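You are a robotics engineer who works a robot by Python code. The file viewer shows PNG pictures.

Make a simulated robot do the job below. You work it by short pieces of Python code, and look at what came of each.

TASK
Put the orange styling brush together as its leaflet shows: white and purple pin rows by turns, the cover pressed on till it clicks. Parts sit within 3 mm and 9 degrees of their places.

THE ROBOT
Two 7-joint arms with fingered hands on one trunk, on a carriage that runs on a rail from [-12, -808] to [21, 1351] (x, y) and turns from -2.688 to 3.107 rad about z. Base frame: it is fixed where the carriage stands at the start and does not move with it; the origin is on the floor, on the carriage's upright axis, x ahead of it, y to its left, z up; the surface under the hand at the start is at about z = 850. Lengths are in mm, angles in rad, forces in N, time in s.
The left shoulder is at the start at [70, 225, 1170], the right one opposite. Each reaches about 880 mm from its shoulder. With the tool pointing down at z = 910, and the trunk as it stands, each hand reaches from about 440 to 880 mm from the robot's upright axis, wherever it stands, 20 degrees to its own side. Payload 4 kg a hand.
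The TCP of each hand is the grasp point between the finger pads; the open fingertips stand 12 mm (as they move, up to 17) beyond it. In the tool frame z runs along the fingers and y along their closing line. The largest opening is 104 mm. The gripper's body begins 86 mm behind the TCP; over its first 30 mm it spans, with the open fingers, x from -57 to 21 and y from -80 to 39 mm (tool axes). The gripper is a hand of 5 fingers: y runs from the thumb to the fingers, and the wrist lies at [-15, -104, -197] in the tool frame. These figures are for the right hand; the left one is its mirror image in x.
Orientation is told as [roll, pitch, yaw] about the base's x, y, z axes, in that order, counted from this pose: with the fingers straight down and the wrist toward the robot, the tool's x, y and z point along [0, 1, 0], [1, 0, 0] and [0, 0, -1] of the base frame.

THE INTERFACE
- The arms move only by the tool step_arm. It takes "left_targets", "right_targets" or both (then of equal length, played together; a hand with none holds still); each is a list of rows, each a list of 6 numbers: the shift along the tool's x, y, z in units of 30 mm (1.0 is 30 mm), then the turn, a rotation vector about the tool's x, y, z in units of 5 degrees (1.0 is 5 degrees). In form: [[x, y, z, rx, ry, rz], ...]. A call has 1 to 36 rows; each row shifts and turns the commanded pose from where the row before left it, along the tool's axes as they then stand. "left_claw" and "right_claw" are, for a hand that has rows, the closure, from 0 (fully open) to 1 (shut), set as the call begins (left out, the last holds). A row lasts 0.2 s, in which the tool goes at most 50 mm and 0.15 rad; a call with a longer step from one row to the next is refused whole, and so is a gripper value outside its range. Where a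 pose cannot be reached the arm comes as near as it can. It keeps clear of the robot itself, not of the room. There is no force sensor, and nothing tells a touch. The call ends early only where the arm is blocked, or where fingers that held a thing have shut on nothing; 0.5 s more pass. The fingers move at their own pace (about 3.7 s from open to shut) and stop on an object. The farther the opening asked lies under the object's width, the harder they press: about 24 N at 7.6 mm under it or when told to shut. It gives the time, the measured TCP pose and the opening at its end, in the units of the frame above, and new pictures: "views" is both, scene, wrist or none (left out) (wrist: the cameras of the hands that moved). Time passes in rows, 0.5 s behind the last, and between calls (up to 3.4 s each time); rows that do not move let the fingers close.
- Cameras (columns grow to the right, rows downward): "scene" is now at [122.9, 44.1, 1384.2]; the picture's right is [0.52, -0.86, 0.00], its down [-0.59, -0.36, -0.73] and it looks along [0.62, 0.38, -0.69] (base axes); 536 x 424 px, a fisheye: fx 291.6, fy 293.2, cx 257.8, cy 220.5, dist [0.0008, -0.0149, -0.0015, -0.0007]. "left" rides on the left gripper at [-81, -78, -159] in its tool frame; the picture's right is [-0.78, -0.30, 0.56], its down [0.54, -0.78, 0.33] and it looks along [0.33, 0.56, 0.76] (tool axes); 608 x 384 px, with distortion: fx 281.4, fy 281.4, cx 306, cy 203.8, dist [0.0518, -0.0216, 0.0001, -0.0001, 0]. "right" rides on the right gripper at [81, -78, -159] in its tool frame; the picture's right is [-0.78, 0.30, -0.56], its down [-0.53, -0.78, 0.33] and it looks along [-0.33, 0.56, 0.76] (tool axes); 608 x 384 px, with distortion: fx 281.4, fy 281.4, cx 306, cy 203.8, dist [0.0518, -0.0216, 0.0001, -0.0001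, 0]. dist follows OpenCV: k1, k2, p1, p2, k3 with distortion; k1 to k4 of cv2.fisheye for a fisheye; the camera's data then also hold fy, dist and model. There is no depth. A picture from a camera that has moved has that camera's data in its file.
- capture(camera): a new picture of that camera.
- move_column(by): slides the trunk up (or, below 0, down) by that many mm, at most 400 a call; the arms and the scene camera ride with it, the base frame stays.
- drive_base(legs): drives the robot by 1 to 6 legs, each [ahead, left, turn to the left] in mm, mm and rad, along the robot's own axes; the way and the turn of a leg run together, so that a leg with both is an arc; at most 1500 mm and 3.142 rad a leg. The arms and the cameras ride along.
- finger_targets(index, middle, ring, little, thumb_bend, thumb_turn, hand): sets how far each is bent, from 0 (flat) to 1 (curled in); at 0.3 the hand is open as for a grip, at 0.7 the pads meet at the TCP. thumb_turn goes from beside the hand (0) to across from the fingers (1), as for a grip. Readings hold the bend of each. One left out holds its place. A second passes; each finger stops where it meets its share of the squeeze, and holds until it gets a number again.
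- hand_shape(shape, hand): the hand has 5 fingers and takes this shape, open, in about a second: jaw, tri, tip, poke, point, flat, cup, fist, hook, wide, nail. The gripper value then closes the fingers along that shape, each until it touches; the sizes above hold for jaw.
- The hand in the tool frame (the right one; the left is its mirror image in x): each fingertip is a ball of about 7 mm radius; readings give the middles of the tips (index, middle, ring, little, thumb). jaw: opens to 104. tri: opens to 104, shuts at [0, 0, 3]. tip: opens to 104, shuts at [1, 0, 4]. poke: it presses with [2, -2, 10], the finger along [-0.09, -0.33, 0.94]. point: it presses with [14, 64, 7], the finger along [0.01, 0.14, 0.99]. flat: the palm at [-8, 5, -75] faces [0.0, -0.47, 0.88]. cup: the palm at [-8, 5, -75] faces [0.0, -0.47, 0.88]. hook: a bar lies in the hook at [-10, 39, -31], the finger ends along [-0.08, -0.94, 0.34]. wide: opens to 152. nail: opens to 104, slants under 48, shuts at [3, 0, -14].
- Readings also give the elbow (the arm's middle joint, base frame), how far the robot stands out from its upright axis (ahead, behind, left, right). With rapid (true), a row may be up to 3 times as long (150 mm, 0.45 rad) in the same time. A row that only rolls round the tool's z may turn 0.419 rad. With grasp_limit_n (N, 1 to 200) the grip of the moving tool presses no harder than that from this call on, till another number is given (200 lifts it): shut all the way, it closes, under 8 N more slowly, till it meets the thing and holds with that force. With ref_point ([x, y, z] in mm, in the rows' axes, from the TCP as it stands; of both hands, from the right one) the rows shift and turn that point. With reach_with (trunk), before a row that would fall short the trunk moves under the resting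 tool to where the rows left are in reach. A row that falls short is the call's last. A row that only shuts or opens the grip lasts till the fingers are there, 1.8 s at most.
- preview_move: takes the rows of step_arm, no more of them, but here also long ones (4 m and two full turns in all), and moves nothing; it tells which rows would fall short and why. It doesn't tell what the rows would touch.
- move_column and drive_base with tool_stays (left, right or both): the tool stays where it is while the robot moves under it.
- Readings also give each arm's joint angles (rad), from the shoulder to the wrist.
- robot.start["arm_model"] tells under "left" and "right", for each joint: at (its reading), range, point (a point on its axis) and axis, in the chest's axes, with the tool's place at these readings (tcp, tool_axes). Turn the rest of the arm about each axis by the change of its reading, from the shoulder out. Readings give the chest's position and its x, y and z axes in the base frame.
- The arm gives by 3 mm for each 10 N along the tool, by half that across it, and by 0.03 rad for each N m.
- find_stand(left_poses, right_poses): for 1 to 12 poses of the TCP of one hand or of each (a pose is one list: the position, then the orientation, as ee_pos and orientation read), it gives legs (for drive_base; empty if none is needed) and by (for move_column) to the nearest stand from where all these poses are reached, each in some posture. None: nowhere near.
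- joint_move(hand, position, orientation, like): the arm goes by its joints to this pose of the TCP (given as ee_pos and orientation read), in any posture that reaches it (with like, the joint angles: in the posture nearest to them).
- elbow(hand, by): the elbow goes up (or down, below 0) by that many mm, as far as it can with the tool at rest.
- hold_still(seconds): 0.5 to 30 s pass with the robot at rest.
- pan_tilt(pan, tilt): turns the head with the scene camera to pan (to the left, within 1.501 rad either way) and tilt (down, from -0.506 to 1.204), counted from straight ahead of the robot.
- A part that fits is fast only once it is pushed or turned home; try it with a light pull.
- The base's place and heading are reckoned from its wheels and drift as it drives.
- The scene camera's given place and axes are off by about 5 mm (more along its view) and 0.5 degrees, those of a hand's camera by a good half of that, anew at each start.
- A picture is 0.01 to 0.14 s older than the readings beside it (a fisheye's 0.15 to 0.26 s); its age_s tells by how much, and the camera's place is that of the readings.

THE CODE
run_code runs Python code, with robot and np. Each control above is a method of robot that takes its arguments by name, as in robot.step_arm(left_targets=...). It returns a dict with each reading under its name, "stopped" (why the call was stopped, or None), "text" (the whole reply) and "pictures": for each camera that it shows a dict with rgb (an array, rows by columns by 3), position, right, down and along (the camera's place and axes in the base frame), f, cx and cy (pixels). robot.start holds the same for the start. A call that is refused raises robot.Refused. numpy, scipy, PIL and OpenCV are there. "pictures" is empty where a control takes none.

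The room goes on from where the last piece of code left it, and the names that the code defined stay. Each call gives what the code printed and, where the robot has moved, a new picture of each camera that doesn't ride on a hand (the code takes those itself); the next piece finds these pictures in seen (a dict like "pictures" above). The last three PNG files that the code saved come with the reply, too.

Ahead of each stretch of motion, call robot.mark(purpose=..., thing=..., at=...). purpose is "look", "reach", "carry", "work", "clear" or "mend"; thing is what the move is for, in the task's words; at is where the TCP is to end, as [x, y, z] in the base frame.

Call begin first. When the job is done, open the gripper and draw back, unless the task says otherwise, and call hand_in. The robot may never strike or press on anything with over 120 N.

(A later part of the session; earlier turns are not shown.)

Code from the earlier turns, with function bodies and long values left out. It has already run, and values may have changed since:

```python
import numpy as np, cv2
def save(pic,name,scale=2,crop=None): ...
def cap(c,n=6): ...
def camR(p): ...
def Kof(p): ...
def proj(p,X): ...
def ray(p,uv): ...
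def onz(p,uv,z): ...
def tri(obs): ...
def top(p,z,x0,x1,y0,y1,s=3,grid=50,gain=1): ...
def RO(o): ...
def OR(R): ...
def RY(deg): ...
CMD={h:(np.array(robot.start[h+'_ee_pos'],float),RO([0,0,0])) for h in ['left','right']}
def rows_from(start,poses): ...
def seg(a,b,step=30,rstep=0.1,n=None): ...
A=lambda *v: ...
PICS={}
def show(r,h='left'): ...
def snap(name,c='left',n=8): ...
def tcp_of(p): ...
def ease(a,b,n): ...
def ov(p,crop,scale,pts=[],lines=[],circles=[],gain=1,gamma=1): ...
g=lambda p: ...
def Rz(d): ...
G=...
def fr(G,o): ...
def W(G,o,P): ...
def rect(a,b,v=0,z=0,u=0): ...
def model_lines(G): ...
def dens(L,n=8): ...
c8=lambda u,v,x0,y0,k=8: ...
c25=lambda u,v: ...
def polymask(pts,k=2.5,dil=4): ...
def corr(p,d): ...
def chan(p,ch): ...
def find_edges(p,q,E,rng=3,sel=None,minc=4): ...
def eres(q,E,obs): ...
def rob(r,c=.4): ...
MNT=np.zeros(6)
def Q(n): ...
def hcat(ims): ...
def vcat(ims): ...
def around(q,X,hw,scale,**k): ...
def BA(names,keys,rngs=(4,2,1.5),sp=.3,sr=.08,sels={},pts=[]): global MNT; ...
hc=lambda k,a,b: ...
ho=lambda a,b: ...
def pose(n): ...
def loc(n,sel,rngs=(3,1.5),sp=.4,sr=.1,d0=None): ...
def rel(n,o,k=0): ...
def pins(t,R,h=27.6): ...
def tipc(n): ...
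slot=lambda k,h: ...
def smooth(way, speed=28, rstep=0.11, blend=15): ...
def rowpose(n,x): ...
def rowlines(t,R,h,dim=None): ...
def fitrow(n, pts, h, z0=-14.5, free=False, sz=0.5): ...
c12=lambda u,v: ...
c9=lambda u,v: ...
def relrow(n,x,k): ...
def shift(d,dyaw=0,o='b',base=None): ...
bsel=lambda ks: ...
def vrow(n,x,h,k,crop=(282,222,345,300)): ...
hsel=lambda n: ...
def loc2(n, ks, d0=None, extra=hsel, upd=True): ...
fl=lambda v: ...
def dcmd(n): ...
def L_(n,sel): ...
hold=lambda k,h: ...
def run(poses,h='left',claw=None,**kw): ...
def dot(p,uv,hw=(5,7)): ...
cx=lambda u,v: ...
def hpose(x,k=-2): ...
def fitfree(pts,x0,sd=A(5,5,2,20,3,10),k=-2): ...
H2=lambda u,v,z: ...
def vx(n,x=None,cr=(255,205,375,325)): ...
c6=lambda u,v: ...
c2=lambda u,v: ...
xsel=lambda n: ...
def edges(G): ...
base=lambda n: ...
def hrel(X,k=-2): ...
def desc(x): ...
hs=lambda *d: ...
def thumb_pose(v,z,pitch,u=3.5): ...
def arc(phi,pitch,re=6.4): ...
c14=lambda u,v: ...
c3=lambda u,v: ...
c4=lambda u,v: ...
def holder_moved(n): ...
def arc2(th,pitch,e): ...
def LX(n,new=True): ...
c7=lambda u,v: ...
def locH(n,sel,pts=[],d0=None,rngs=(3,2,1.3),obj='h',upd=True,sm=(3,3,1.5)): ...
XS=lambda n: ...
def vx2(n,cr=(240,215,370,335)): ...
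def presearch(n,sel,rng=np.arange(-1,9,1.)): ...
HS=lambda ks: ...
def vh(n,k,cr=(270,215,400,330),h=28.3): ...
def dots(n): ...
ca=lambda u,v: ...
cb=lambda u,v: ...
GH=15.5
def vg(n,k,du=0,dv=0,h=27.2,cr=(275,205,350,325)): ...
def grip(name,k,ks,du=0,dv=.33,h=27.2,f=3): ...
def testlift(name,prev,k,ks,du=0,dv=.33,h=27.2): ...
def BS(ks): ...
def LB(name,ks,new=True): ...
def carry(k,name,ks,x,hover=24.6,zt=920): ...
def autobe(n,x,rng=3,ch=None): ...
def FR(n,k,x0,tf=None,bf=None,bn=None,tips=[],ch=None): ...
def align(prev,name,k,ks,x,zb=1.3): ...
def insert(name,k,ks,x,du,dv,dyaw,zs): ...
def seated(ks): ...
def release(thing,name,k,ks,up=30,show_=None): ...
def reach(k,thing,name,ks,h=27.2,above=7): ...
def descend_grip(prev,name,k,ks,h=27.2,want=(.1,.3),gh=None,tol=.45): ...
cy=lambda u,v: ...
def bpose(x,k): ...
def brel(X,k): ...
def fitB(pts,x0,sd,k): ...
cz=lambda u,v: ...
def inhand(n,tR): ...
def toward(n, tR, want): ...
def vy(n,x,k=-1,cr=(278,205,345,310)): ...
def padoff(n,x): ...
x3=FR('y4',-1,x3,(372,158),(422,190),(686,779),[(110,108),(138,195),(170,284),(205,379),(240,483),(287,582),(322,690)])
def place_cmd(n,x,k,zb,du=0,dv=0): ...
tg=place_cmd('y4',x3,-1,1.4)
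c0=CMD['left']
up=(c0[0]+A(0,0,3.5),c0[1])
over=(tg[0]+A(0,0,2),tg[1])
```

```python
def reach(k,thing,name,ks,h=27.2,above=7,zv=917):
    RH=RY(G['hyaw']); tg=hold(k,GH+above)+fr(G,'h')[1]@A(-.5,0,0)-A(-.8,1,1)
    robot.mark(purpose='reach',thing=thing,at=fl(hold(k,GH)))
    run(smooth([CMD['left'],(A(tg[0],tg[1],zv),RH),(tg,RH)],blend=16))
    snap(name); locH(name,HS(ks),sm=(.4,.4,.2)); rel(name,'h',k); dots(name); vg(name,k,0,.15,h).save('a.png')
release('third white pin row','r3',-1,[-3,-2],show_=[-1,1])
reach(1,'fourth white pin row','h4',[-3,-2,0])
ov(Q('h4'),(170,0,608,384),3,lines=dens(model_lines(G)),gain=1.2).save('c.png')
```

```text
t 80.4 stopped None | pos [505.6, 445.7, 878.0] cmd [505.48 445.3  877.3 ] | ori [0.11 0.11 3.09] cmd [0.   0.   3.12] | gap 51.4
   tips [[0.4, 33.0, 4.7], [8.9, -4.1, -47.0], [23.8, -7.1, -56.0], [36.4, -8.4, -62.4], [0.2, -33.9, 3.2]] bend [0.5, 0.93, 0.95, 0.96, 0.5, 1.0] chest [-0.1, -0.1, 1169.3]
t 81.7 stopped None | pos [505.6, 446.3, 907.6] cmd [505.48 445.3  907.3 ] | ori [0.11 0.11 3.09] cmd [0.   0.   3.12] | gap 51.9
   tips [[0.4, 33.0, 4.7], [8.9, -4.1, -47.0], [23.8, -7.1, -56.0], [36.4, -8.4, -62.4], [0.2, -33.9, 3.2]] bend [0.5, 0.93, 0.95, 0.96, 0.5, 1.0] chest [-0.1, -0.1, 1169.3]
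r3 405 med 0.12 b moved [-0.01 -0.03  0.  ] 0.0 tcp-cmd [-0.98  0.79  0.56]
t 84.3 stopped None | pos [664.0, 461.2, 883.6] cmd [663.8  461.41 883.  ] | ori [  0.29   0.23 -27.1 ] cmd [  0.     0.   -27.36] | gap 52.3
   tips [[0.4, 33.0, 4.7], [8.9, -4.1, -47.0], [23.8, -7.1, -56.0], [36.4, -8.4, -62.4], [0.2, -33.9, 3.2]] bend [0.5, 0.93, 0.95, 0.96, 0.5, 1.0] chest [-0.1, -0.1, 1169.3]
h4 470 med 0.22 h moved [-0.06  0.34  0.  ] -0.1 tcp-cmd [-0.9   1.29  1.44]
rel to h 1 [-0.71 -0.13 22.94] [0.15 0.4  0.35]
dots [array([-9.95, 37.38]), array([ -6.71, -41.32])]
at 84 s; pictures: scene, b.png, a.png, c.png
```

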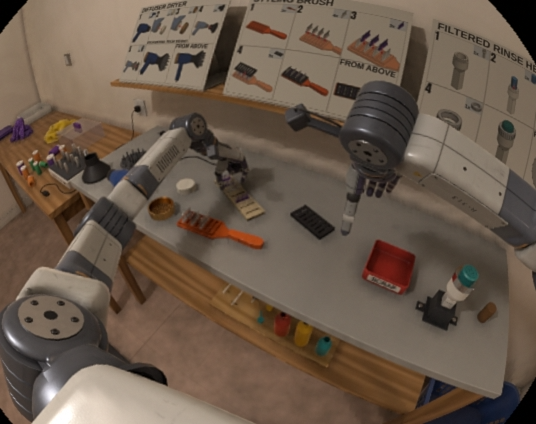

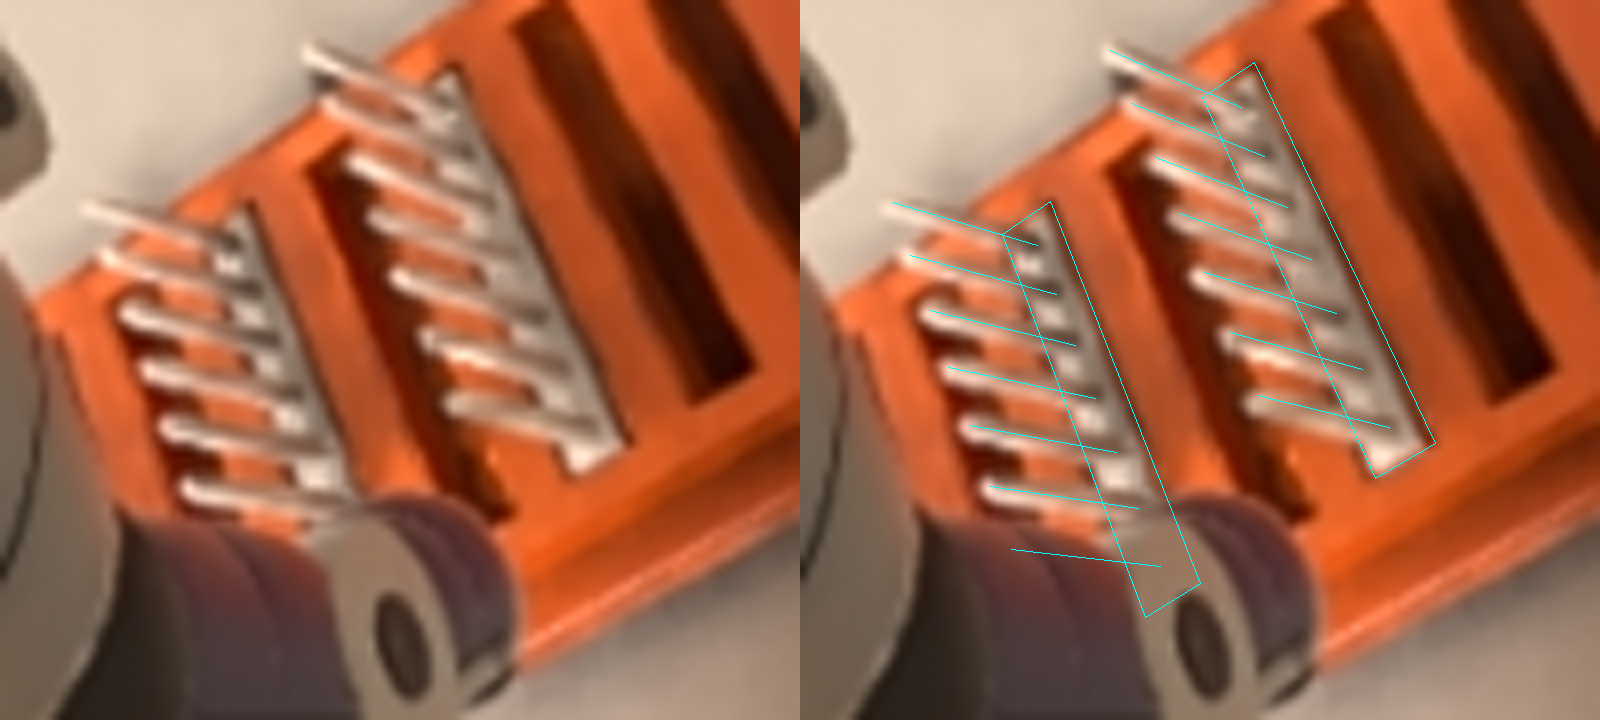

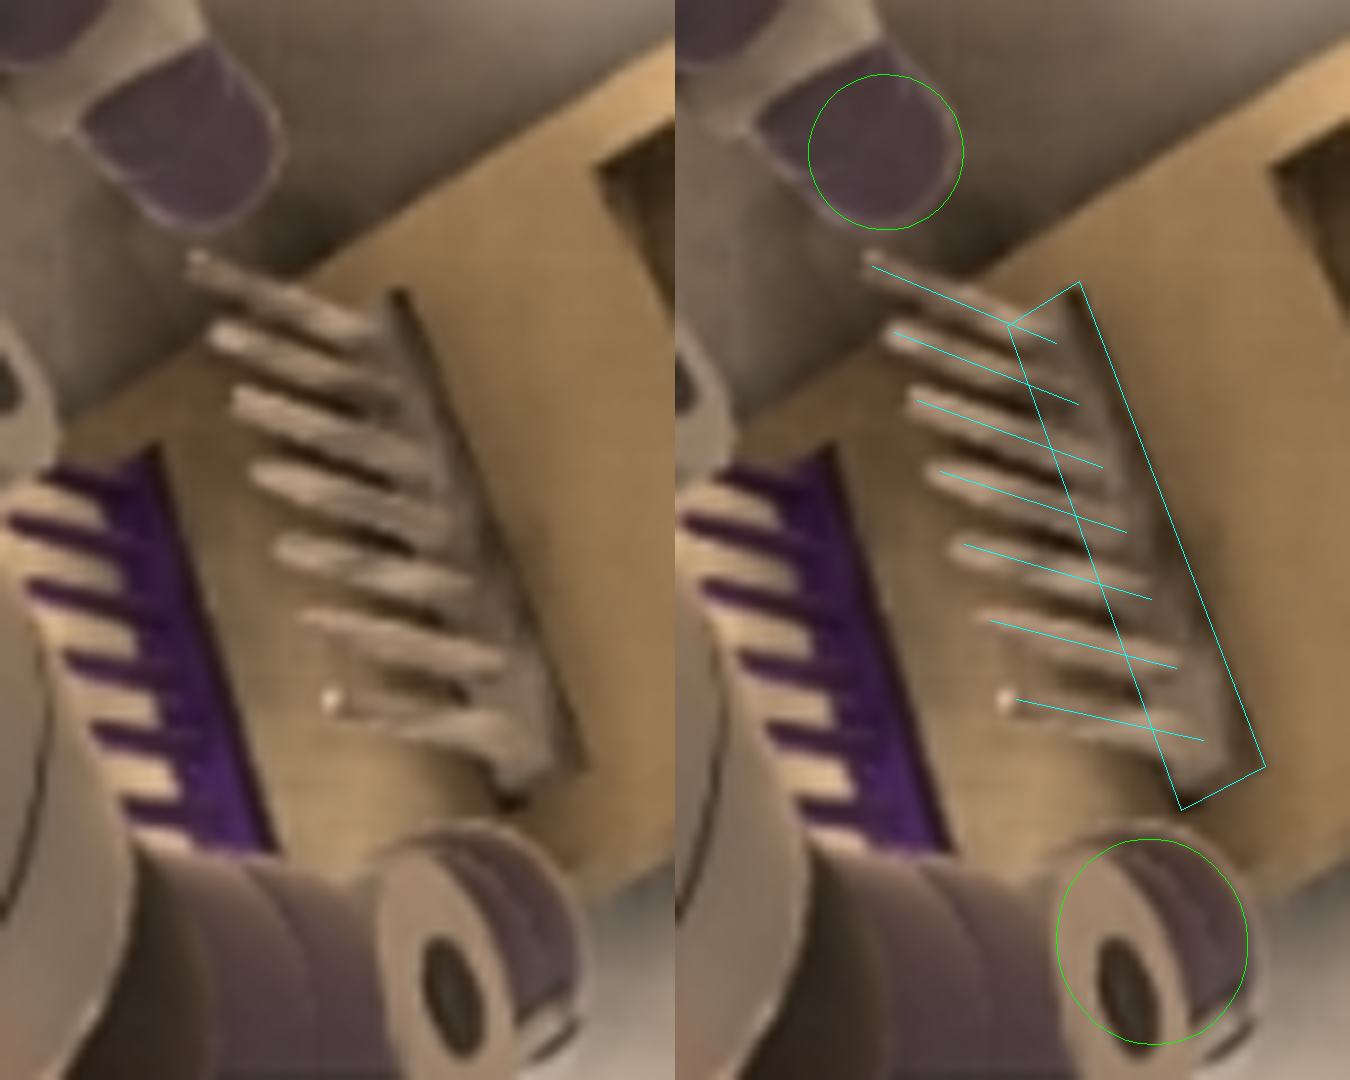

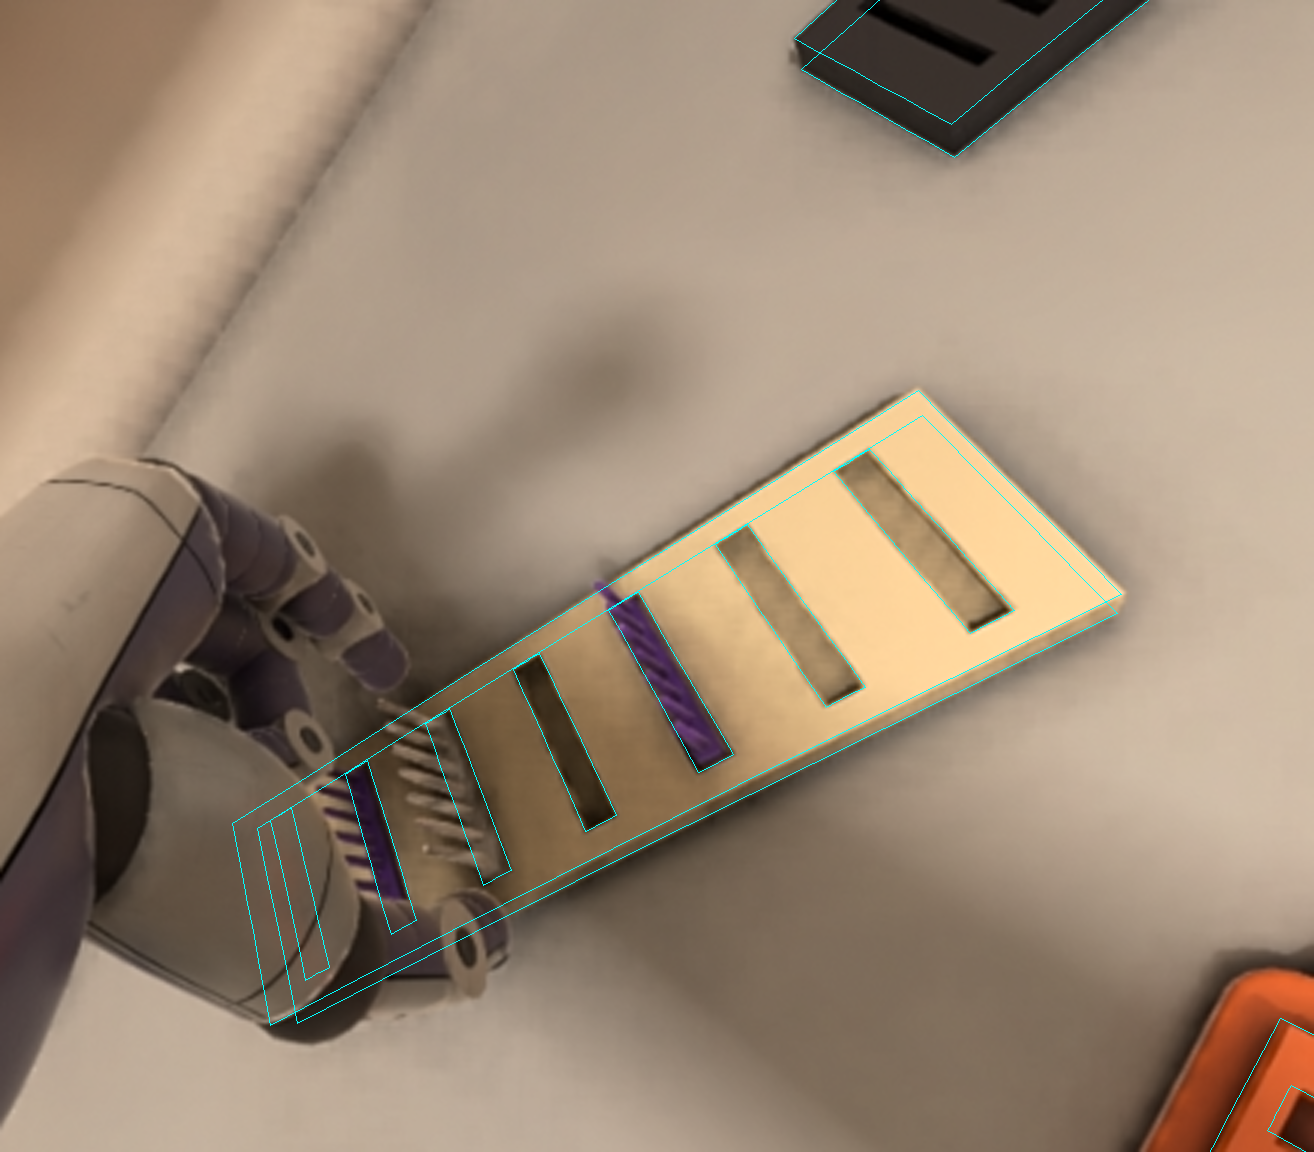

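```python
HS=lambda ks:(lambda n:(n[0] in 'hc' and n[:2]!='hb') or any(n.startswith('Hs%d_'%k) for k in ks))
hsel=lambda n:n[0]=='h' and n[:2]!='hb'
def hrow(k,du=0,dv=.15): return W(G,'h',[du,k*G['hp']+dv,1.9]),fr(G,'h')[1]
def check_open(name,k,dv=.15):
    x=inhand(name,hrow(k,dv=dv)); o=dots(name)
    ei=x[1]+np.radians(x[5])*19-(o[0][0]+9.6); et=x[1]-np.radians(x[5])*19-(o[1][0]+6.95); print('row rel index',round(ei,2),'rel thumb',round(et,2)); return x,ei,et
def close_on(name,k,ks,h,x):
    r=run([CMD['left']],claw=1.0,grasp_limit_n=2)
    if r['left_finger_gap']>37.2: r=run([CMD['left']]*2)
    snap(name); locH(name,HS(ks),sm=(.3,.3,.15)); x=inhand(name,hrow(k)); dots(name)
    cr=(282,222,345,300); hcat([ov(Q(name),cr,12,gain=1.9),ov(Q(name),cr,12,gain=1.9,lines=rowlines(*rowpose(name,x),h))]).save('a.png'); return x
def descend_grip(prev,name,k,ks,h,d,dyaw,dv=.15):
    run([shift(A(*d)*A(1,1,.6),dyaw,o='h'),shift(d,dyaw,o='h')])
    snap(name); locH(name,HS(ks),sm=(.3,.3,.15)); x,ei,et=check_open(name,k,dv)
    if not(-.1<ei<.75 and -.45<et<.45): vg(name,k,0,dv,h+1.9).save('a.png'); print('not closing'); return x
    return close_on(name+'c',k,ks,h,x)
locH('h4',HS([-3,-2,0]),sm=(.4,.4,.2)); x,ei,et=check_open('h4',1)
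x4=descend_grip('h4','g4',1,[-3,-2,0],25.7,[x[0]-.9,x[1]-.3,x[2]+13.2],x[5])
```

```text
h4 436 med 0.25 h moved [0.43 0.32 0.  ] 0.47 tcp-cmd [-0.84  1.57  1.83]
row in hand [  1.11   0.24 -21.43  -0.2   -0.34   0.2 ]
dots [array([-9.95, 37.38]), array([ -6.71, -41.32])]
row rel index 0.65 rel thumb -0.06
t 85.0 stopped None | pos [664.5, 461.0, 875.6] cmd [663.96 461.26 874.77] | ori [  0.29   0.29 -27.04] cmd [  0.     0.   -27.16] | gap 52.3
   tips [[0.4, 33.0, 4.7], [8.9, -4.1, -47.0], [23.8, -7.1, -56.0], [36.4, -8.4, -62.4], [0.2, -33.9, 3.2]] bend [0.5, 0.93, 0.95, 0.96, 0.5, 1.0] chest [-0.1, -0.1, 1169.3]
g4 432 med 0.24 h moved [0.01 0.04 0.  ] 0.0 tcp-cmd [-1.43  1.89  2.12]
row in hand [  1.55   0.32 -13.48  -0.29  -0.38   0.13]
dots [array([-10.04,  37.35]), array([ -6.72, -41.32])]
row rel index 0.81 rel thumb 0.05
not closing
at 85 s; pictures: scene, a.png
```

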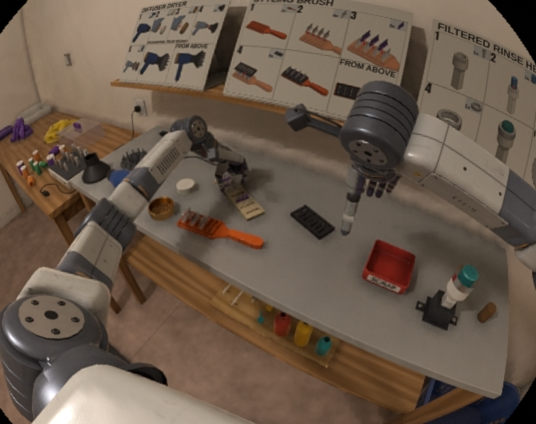

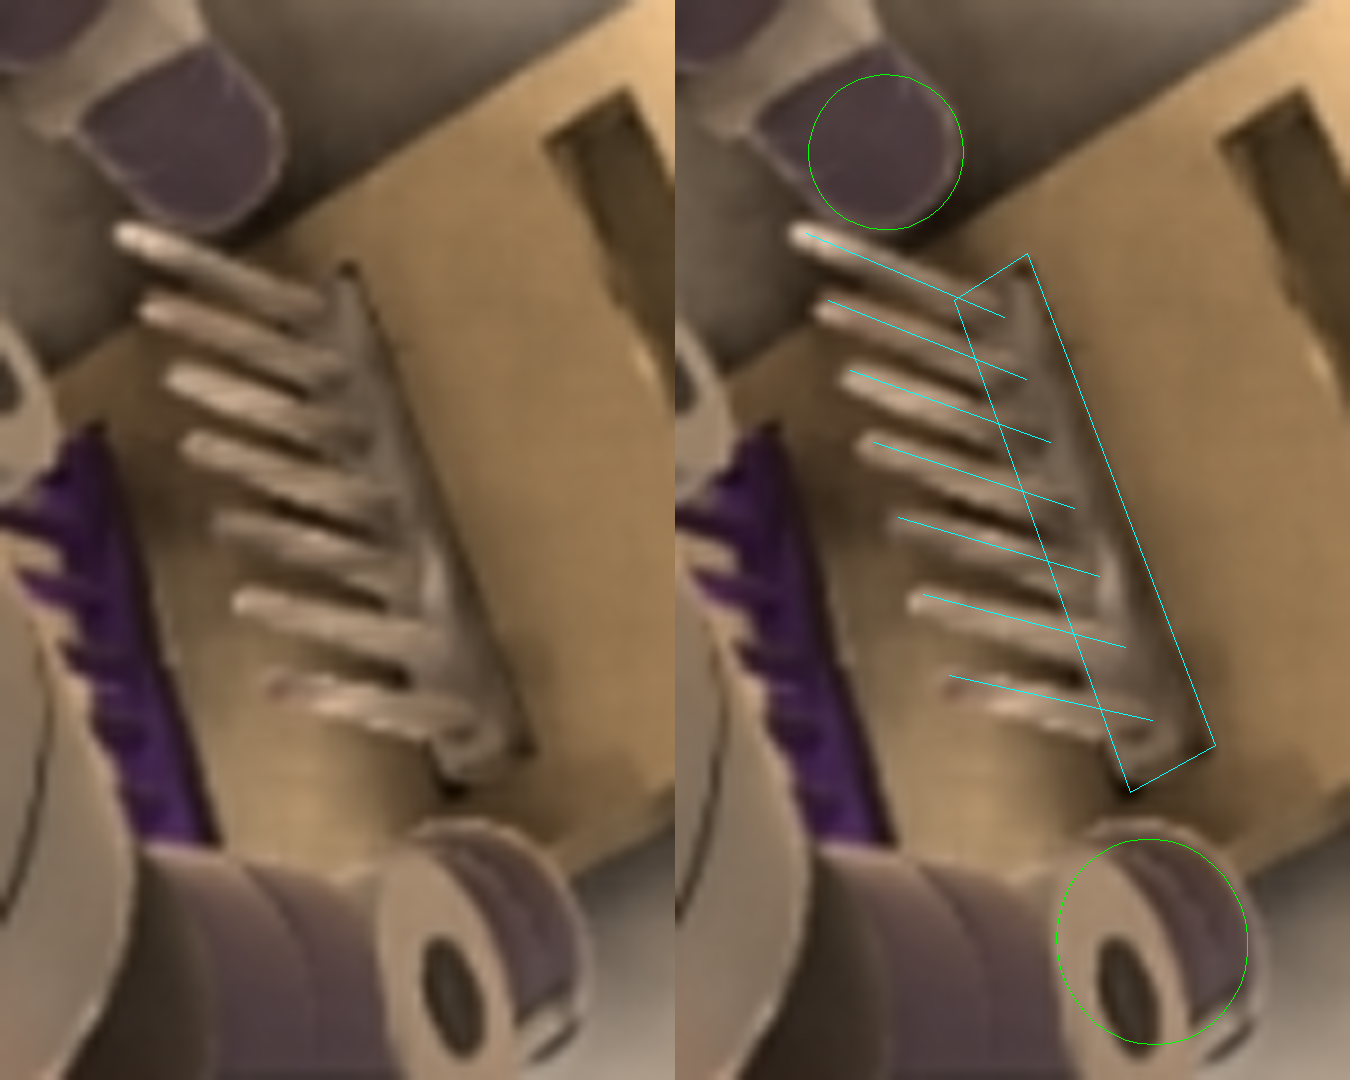

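```python
def resid(n,sel):
    E=edges(G); ob=find_edges(PICS[n],Q(n),E,2,sel); r=eres(Q(n),E,ob); out={}
    for o,e in zip(ob,r): out.setdefault(o[0],[]).append(e)
    print({k:(len(v),round(float(np.median(v)),2)) for k,v in out.items()})
resid('g4',HS([-3,-2,0])); resid('h2',HS([-3])); resid('r3',BS([-3,-2]))
ov(Q('g4'),(250,80,570,330),4.5,lines=dens(model_lines(G)),gain=1.0).save('c.png')
```

```text
{'hs-3_0': (35, 0.3), 'hs-2_0': (32, -0.3), 'hs-2_3': (6, -1.85), 'hs-1_0': (30, -0.2), 'hs-1_3': (5, -1.5), 'hs0_0': (28, 0.05), 'hs0_3': (4, -1.1), 'hs1_0': (27, -0.2), 'hs1_3': (1, -0.8), 'hs2_0': (21, 0.7), 'ht_1': (82, -0.1), 'cb_2': (28, 0.0), 'cb_3': (31, -0.0), 'Hs-3_1': (5, 1.5), 'Hs-3_2': (34, -0.2), 'Hs-2_1': (4, 1.15), 'Hs-2_2': (31, -0.1), 'Hs0_1': (3, 0.7), 'Hs0_2': (28, 0.3)}
{'hs-3_0': (26, -1.0), 'hs-3_3': (3, -1.1), 'hs-2_0': (25, -1.4), 'hs-2_3': (2, -1.55), 'hs-1_0': (17, -0.9), 'hs2_0': (2, -0.85), 'hs2_3': (2, -0.15), 'hs3_0': (13, -0.9), 'hs3_3': (1, 0.0), 'ht_1': (30, 0.4), 'ht_2': (22, 0.6), 'ct_0': (28, -0.0), 'ct_1': (70, 0.0), 'cb_2': (21, 0.1), 'cb_3': (78, 0.0), 'Hs-3_1': (3, 1.0), 'Hs-3_2': (26, 1.5)}
{'bs-3_0': (25, -0.1), 'bs-3_1': (2, -0.05), 'bs-3_2': (25, 0.1), 'bs-3_3': (3, 0.0), 'bs-2_0': (25, -0.1), 'bs-2_1': (2, -0.1), 'bs-2_2': (25, -0.2), 'bs-2_3': (3, 0.0), 'bb_0': (30, 0.0), 'bb_3': (17, 0.0), 'hs-3_0': (19, -0.5), 'hs-3_3': (3, -1.0), 'hs-2_0': (18, -0.65), 'hs-2_3': (2, -0.75), 'hs-1_0': (17, -0.5), 'hs-1_3': (2, -0.6), 'hs0_0': (5, -0.7), 'hs0_3': (1, -0.4), 'hs1_0': (16, -0.7), 'hs1_3': (1, -0.6), 'hs2_0': (11, -0.3), 'hs3_0': (8, -0.4), 'ht_1': (74, 0.35), 'ht_2': (6, 0.0), 'Hs-3_1': (2, 1.05), 'Hs-3_2': (19, 1.1)}
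at 85 s; pictures: c.png
```

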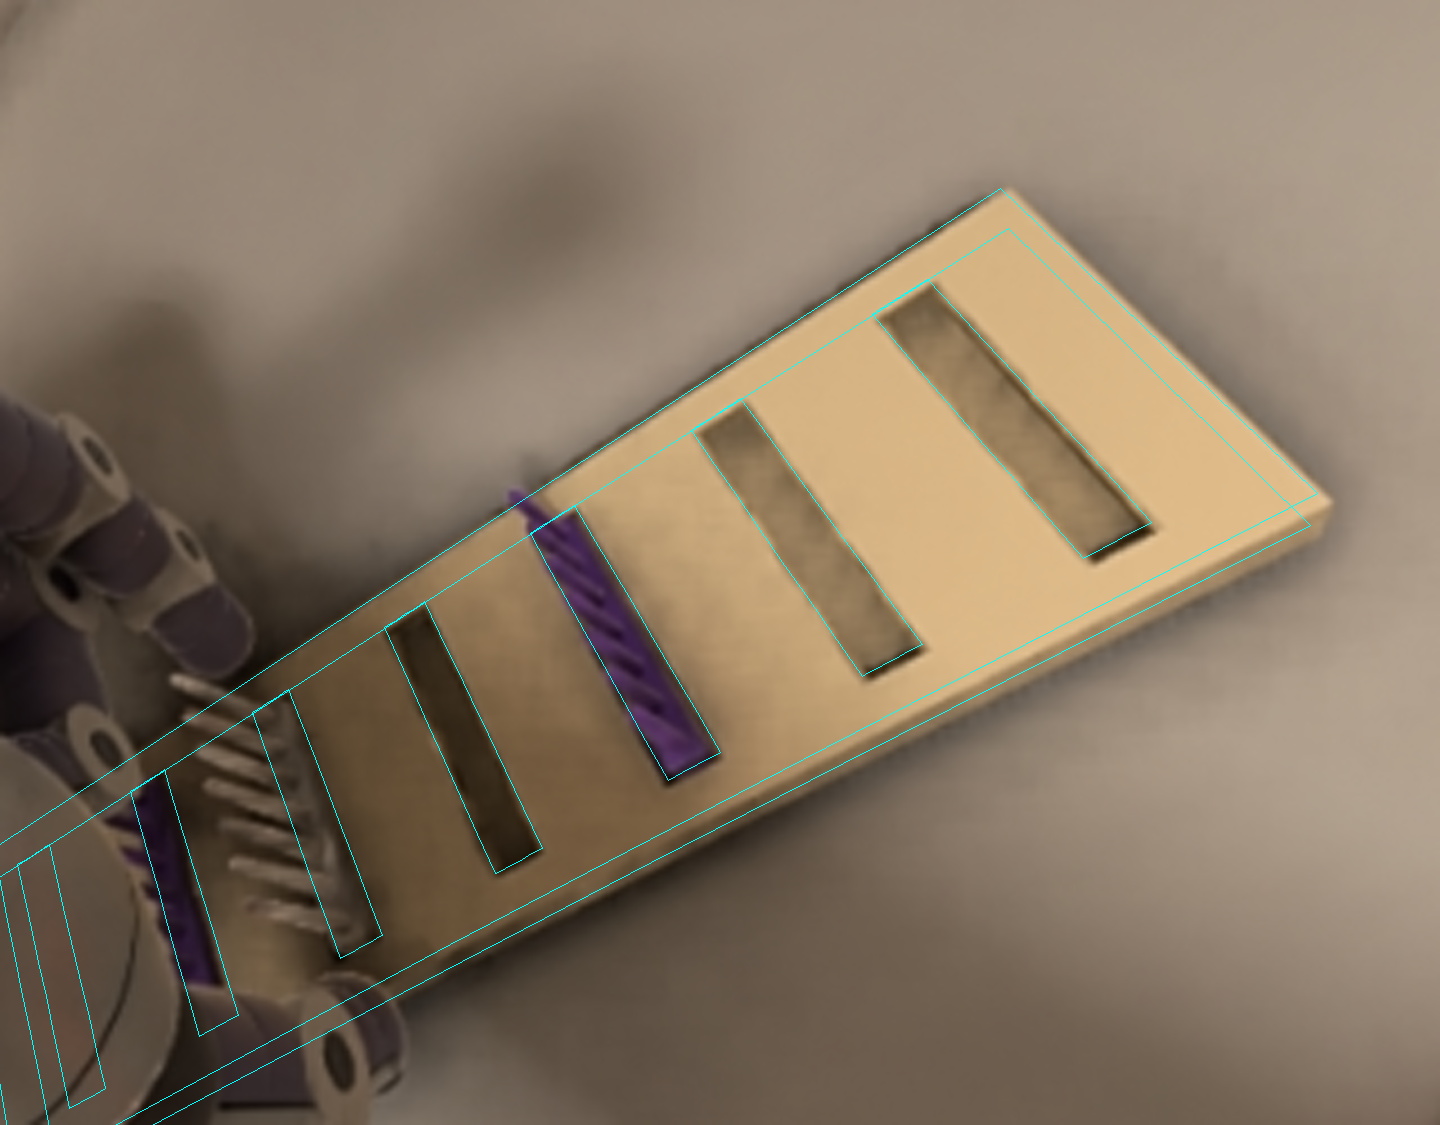

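```python
_e3=edges
def edges(G):
    E=_e3(G)
    for n in ('ht_1','ht_2'): E[n]=E[n][:3]+('r',-1)
    return E
nb=lambda ks:(lambda n:HS(ks)(n) and n!='ht_1')
S2={'h2':nb([-3]),'g2b':nb([-3]),'h3':nb([-3,-2]),'g3':nb([-3,-2]),'h4':nb([-3,-2,0]),'g4':nb([-3,-2,0]),'r3':lambda n:nb([-3,-2,0])(n) and n[0]!='c' or bsel([-3,-2])(n)}
MP0=MNT.copy(); MPS=A(.01,.01,.01,.01,.01,.01)
OBS=BA(list(S2),['hx','hy','hyaw','hp','hL','hW','bx','by','byaw','cx','cy','cyaw'],rngs=(3,2,1.5),sp=1.,sr=.12,sels=S2)
for n in S2: print(n,pose(n)[0]-PICS[n]['cmd'][0])
resid('g4',HS([-3,-2,0]))
check_open('g2b',-2,1.1); check_open('g3',0); check_open('g4',1)
vg('g4',1,0,.15,27.6).save('a.png')
```

```text
{'hx': (651.07, 0.4), 'hy': (436.29, 0.39), 'hyaw': (-27.18, 0.07), 'hp': (27.77, 0.03), 'hL': (43.71, 0.09), 'hW': (7.89, 0.04), 'bx': (506.01, 0.49), 'by': (458.86, 0.45), 'byaw': (6.02, 0.23), 'cx': (663.44, 0.43), 'cy': (209.2, 0.4), 'cyaw': (-22.19, 0.08)}
mount [ 0.72 -1.76  1.24  0.2   0.18 -0.03] [0.01 0.01 0.01 0.01 0.01 0.01]
h2 [ 0.21 -0.09  0.35  0.1   0.16 -0.08] 338 0.09976604116023952
g2b [ 0.7   0.6   0.19  0.04  0.2  -0.04] 299 0.10132239545128702
h3 [0.64 0.31 0.05 0.01 0.07 0.02] 339 0.09999264737201748
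g3 [-0.17  0.82  0.61 -0.02  0.06 -0.06] 343 0.10273139724078452
h4 [-0.73 -0.18 -0.23 -0.09  0.03 -0.07] 364 0.19930388874504595
g4 [ 0.87 -0.89  0.12 -0.08  0.05 -0.01] 363 0.19998827783596426
r3 [ 0.08  0.03  1.   -0.02  0.07 -0.02] 338 0.14665566673903382
h2 [0.31 0.74 0.54]
g2b [0.38 0.77 0.49]
h3 [-0.42  0.57 -0.07]
g3 [0.8  0.21 0.65]
h4 [0.05 0.07 0.54]
g4 [-0.46  0.33  0.85]
r3 [0.63 0.23 0.13]
{'hs-3_0': (35, 0.3), 'hs-3_3': (7, 0.0), 'hs-2_0': (32, -0.35), 'hs-2_3': (6, 0.0), 'hs-1_0': (30, -0.2), 'hs-1_3': (5, -0.1), 'hs0_0': (29, 0.1), 'hs0_3': (4, -0.05), 'hs1_0': (27, -0.1), 'hs1_3': (1, -0.2), 'hs2_0': (21, 0.7), 'ht_1': (92, -0.3), 'cb_2': (28, -0.0), 'cb_3': (31, -0.0), 'Hs-3_1': (5, -0.1), 'Hs-3_2': (34, -0.1), 'Hs-2_1': (5, 0.0), 'Hs-2_2': (32, 0.05), 'Hs0_1': (3, 0.0), 'Hs0_2': (28, 0.25)}
row in hand [  0.41   0.04 -13.19   0.11  -0.06   0.42]
dots [array([-9.93, 37.46]), array([ -6.74, -41.24])]
row rel index 0.51 rel thumb -0.31
row in hand [ -1.8   -0.97 -13.43   0.18  -0.03   0.34]
dots [array([-9.94, 37.67]), array([ -6.54, -41.75])]
row rel index -0.51 rel thumb -1.49
row in hand [  0.58  -0.34 -12.21  -0.29  -0.38  -0.25]
dots [array([-10.04,  37.35]), array([ -6.72, -41.32])]
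row rel index 0.02 rel thumb -0.49
at 85 s; pictures: a.png
```

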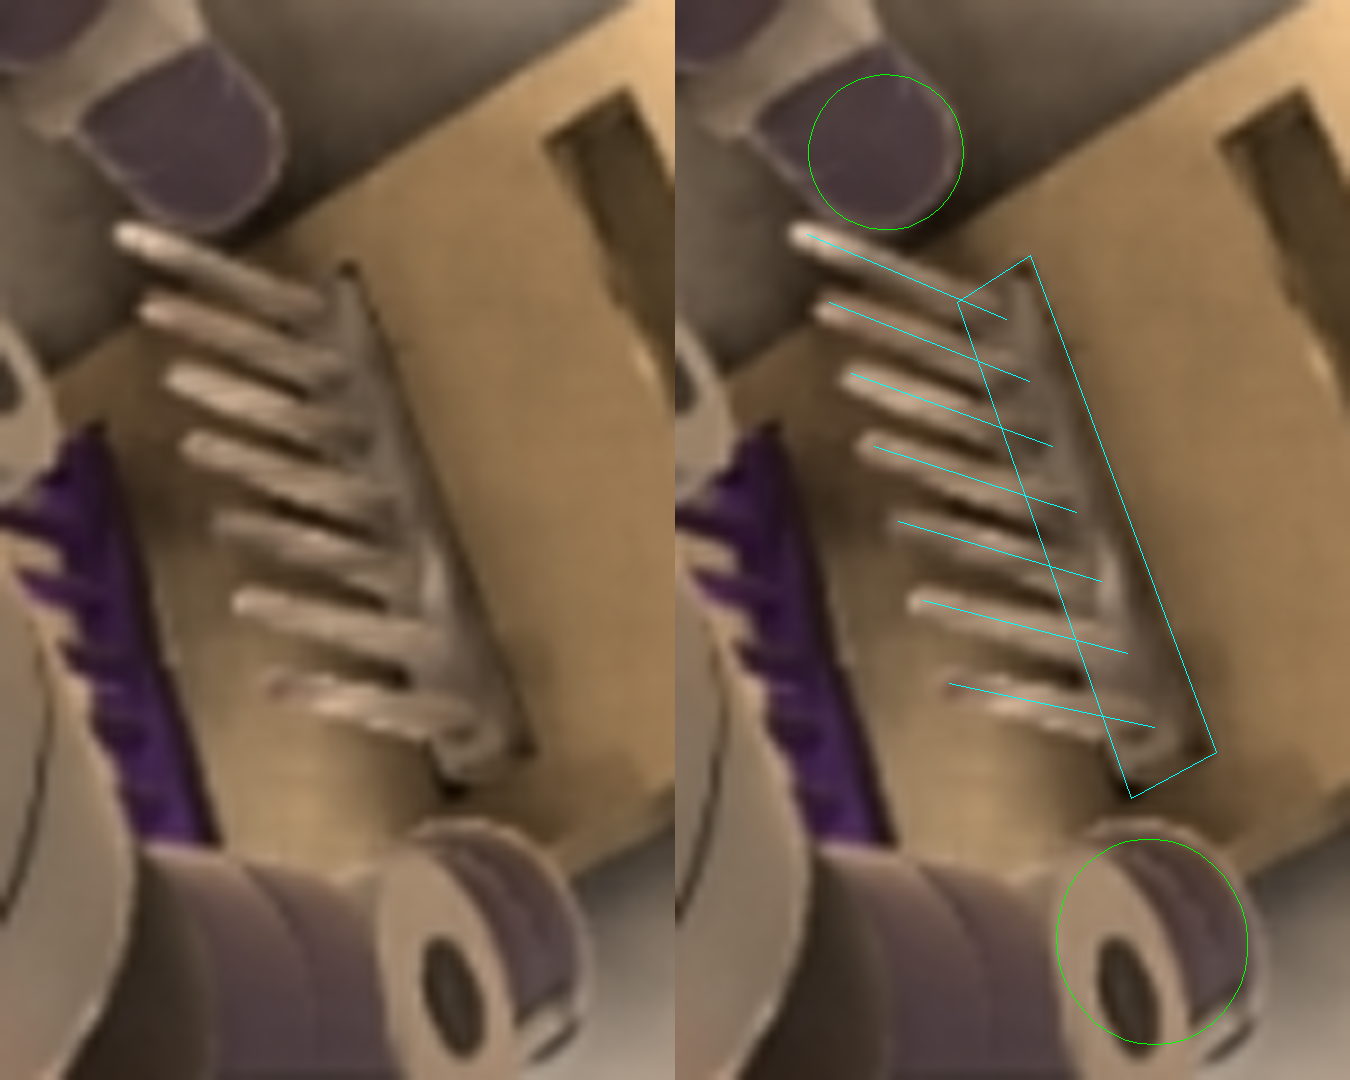

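```python
G.update(hp=28.,hL=44.,hW=7.95,bp=14.,bL=42.8,bW=6.92,bA=50.4,bB=106.1)
S2['b3e']=S2['r3']
OBS=BA(list(S2),['hx','hy','hz','hyaw','hB','bx','by','bz','byaw','cx','cy','cyaw','cz','tz'],rngs=(3,2,1.5),sp=1.,sr=.12,sels=S2)
for n in S2: print(n,pose(n)[0]-PICS[n]['cmd'][0])
resid('g4',HS([-3,-2,0]))
check_open('g2b',-2,1.1); check_open('g3',0); check_open('g4',1)
vg('g4',1,0,.15,27.6).save('a.png')
```

```text
{'hx': (651.88, 0.37), 'hy': (436.81, 0.36), 'hz': (860.49, 0.37), 'hyaw': (-27.18, 0.06), 'hB': (205.6, 0.39), 'bx': (505.44, 0.45), 'by': (458.76, 0.41), 'bz': (863.76, 0.62), 'byaw': (6.0, 0.16), 'cx': (663.53, 0.46), 'cy': (209.23, 0.43), 'cyaw': (-22.19, 0.08), 'cz': (861.49, 0.45), 'tz': (851.31, 0.52)}
mount [ 0.72 -1.76  1.24  0.2   0.17 -0.03] [0.01 0.01 0.01 0.01 0.01 0.01]
h2 [ 0.16 -0.26 -0.06  0.07  0.06 -0.09] 338 0.09988623074303553
g2b [ 0.7   0.49 -0.06  0.04  0.11 -0.09] 300 0.10027064457432683
h3 [ 0.27  0.33 -0.36  0.01  0.07  0.03] 339 0.099901808764604
g3 [-0.54  0.85  0.22 -0.02  0.06 -0.06] 343 0.10159906334481972
h4 [-1.26 -0.06 -0.52 -0.03  0.08 -0.05] 364 0.20161274038471477
g4 [ 0.37 -0.76 -0.12 -0.01  0.1  -0.01] 361 0.19850089060374915
r3 [ 0.2   0.43  0.46  0.01  0.   -0.03] 335 0.10862990375250647
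b3e [ 0.47 -1.05  0.15 -0.02  0.11  0.03] 359 0.1916166054804984
h2 [0.13 0.59 0.94]
g2b [0.25 0.64 0.69]
h3 [-0.45  0.78  0.44]
g3 [0.76 0.42 1.13]
h4 [0.17 0.47 1.  ]
g4 [-0.33  0.73  1.24]
r3 [-0.01  0.12  0.31]
b3e [0.4  0.08 0.95]
{'hs-3_0': (35, 0.2), 'hs-3_3': (7, 0.0), 'hs-2_0': (32, -0.4), 'hs-2_3': (6, -0.05), 'hs-1_0': (30, -0.2), 'hs-1_3': (5, -0.1), 'hs0_0': (29, 0.1), 'hs0_3': (4, 0.0), 'hs1_0': (27, -0.2), 'hs1_3': (1, -0.1), 'hs2_0': (21, 0.7), 'ht_1': (92, -0.7), 'cb_2': (28, -0.0), 'cb_3': (31, -0.0), 'Hs-3_1': (5, -0.1), 'Hs-3_2': (34, -0.05), 'Hs-2_1': (4, -0.1), 'Hs-2_2': (31, -0.1), 'Hs0_1': (3, -0.1), 'Hs0_2': (28, 0.25)}
row in hand [  0.94   0.59 -14.4    0.07   0.     0.34]
dots [array([-9.93, 37.46]), array([ -6.74, -41.24])]
row rel index 1.04 rel thumb 0.27
row in hand [ -1.19  -0.29 -14.93   0.18  -0.02   0.35]
dots [array([-9.94, 37.67]), array([ -6.54, -41.75])]
row rel index 0.16 rel thumb -0.82
row in hand [  1.14   0.33 -13.62  -0.23  -0.36  -0.2 ]
dots [array([-10.04,  37.35]), array([ -6.72, -41.32])]
row rel index 0.71 rel thumb 0.16
at 85 s; pictures: a.png
```

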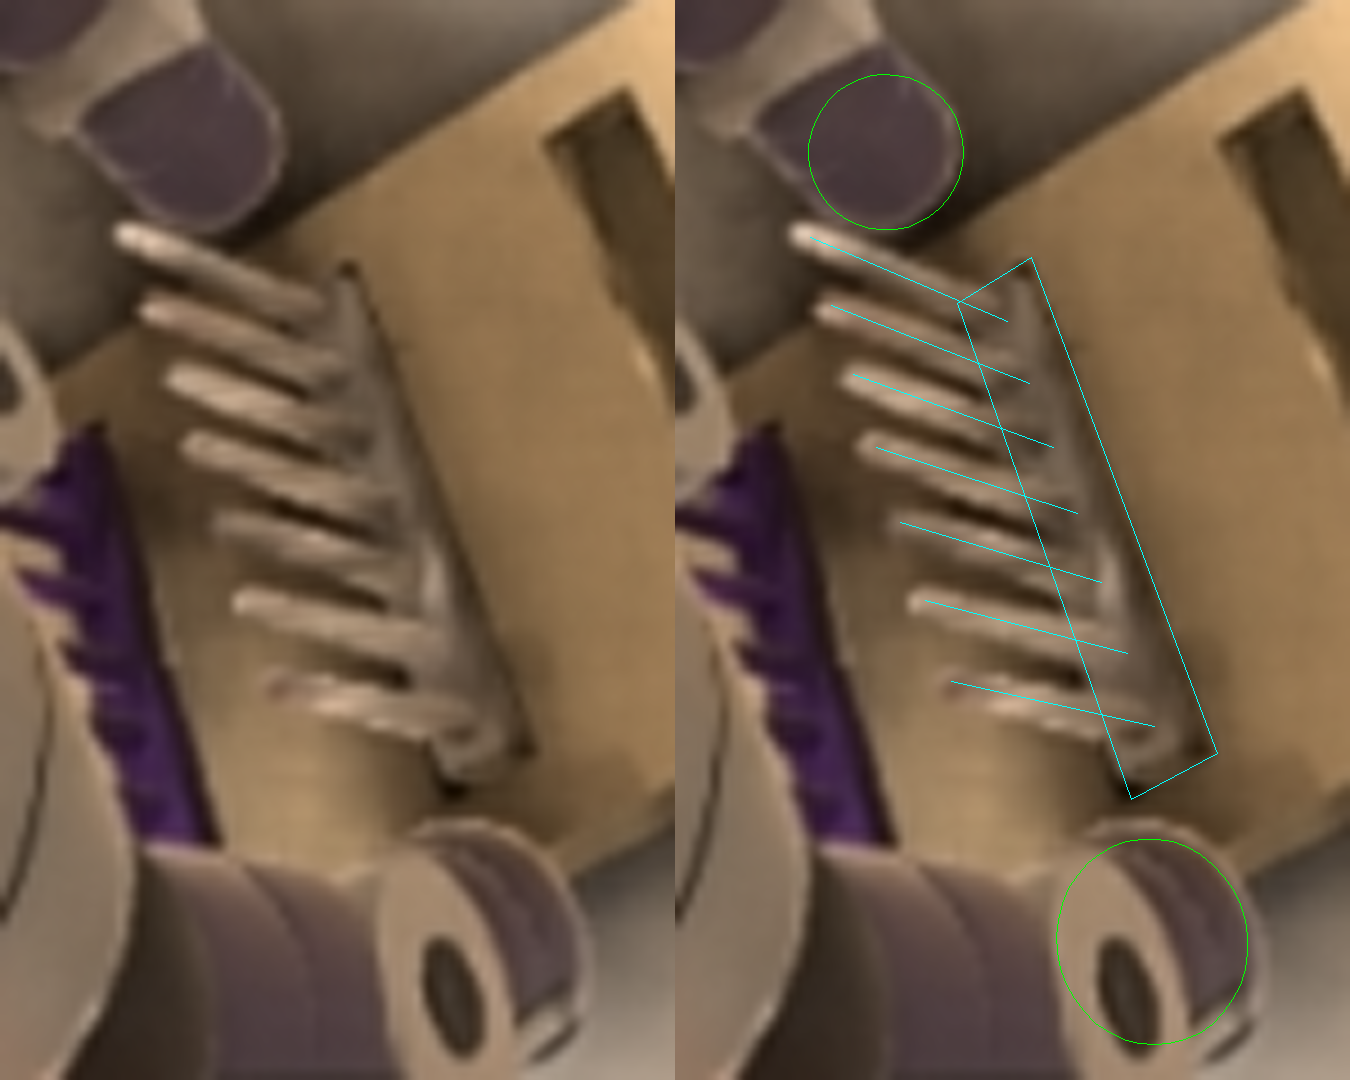

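```python
HS=lambda ks:(lambda n:(n[0] in 'hc' and n[:2]!='hb' and n!='ht_1') or any(n.startswith('Hs%d_'%k) for k in ks))
hsel=lambda n:n[0]=='h' and n[:2]!='hb' and n!='ht_1'
x4=close_on('g4c',1,[-3,-2,0],25.7,None)
```

```text
t 86.6 stopped None | pos [664.6, 460.8, 876.0] cmd [663.96 461.26 874.77] | ori [  0.29   0.17 -27.04] cmd [  0.     0.   -27.16] | gap 36.7
   tips [[-0.4, 24.9, 4.2], [9.1, -4.0, -50.3], [23.9, -7.4, -58.3], [37.1, -7.1, -64.2], [-1.0, -26.2, 2.6]] bend [0.56, 0.95, 0.97, 0.98, 0.56, 1.0] chest [-0.1, -0.1, 1169.3]
g4c 358 med 0.19 h moved [-0.11  0.11  0.  ] -0.03 tcp-cmd [-0.28  0.74  1.5 ]
row in hand [  0.98   0.42 -13.88  -0.17  -0.29  -0.22]
dots [array([-10.27,  30.3 ]), array([ -6.95, -35.27])]
at 87 s; pictures: scene, a.png
```

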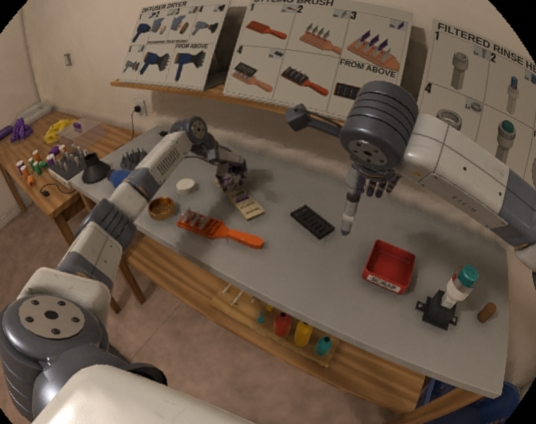

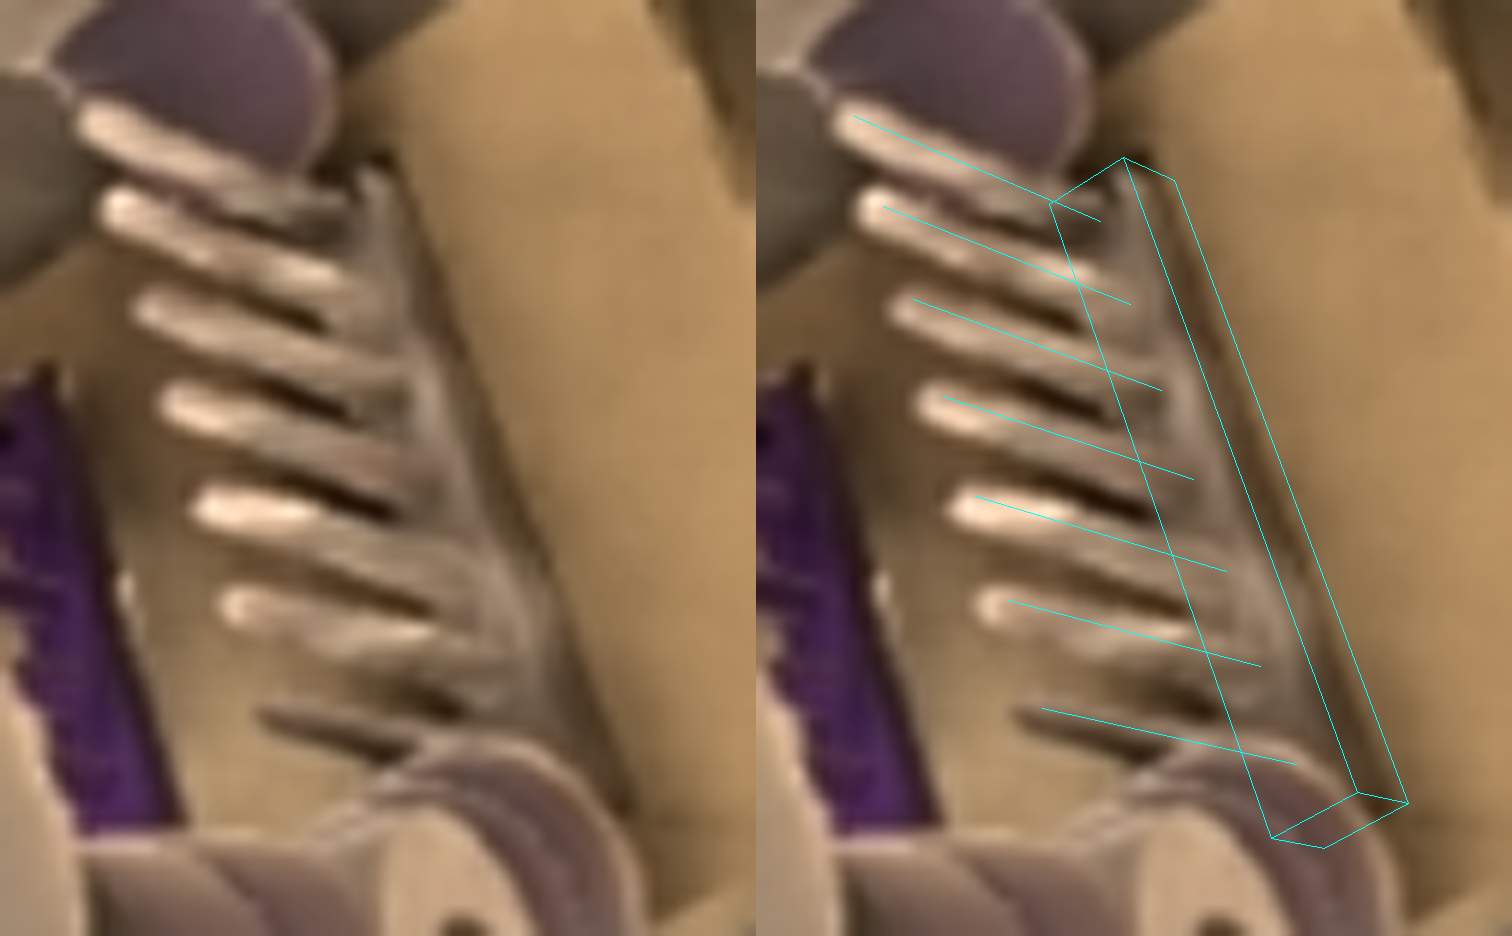

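```python
def FT(n,z,h,tf,tips):
    x=fitrow(n,[(n,'tf',c12(*tf))]+[(n,6-i,c12(*uv)) for i,uv in enumerate(tips) if uv],h,z0=z,sz=.1); padoff(n,x); return x
x4=FT('g4c',-13.88,25.9,(370,162),[(97,120),(120,210),(152,309),(178,405),(208,508),(238,606),(270,715)])
_=FT('b2',-14.45,25.9,(388,183),[(112,135),(140,228),(164,321),(190,425),(218,525),(248,630),(276,735)])
_=FT('g2c',-14.45,25.9,(372,180),[(100,145),(130,233),(157,323),(190,420),(218,518),(255,625),(283,728)])
_=FT('b3',-15.05,25.9,(408,180),[(142,123),(170,213),(198,308),(230,409),(263,515),(296,621),(325,718)])
```

```text
g4c row in hand [  0.71   0.79 -13.88  -0.62   0.01  -1.24] sd [0.22 0.43 0.1  1.04 0.53 0.87] rms 0.28
dots [array([-10.27,  30.3 ]), array([ -6.95, -35.27])]
far end 0.49 rel index 1.16 | near end 1.31 rel thumb 1.32
b2 row in hand [ -0.66   0.85 -14.45  -0.36   0.77  -2.11] sd [0.22 0.43 0.1  1.03 0.53 0.87] rms 0.27
dots [array([-10.48,  28.73]), array([ -6.51, -35.19])]
far end 0.21 rel index 1.09 | near end 1.61 rel thumb 1.17
g2c row in hand [ -0.23   0.84 -14.45  -0.66   0.18   0.21] sd [0.23 0.45 0.1  1.06 0.53 0.91] rms 0.3
dots [array([-9.63, 29.17]), array([ -6.93, -34.95])]
far end 1.03 rel index 1.06 | near end 0.89 rel thumb 0.88
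b3 row in hand [ -0.89  -0.73 -15.05   1.05   0.69  -0.71] sd [0.24 0.45 0.1  1.05 0.56 0.92] rms 0.45
dots [array([-9.45, 28.58]), array([ -6.84, -35.33])]
far end -1.18 rel index -1.32 | near end -0.7 rel thumb -0.82
at 87 s; pictures: none, as the robot has not moved
```

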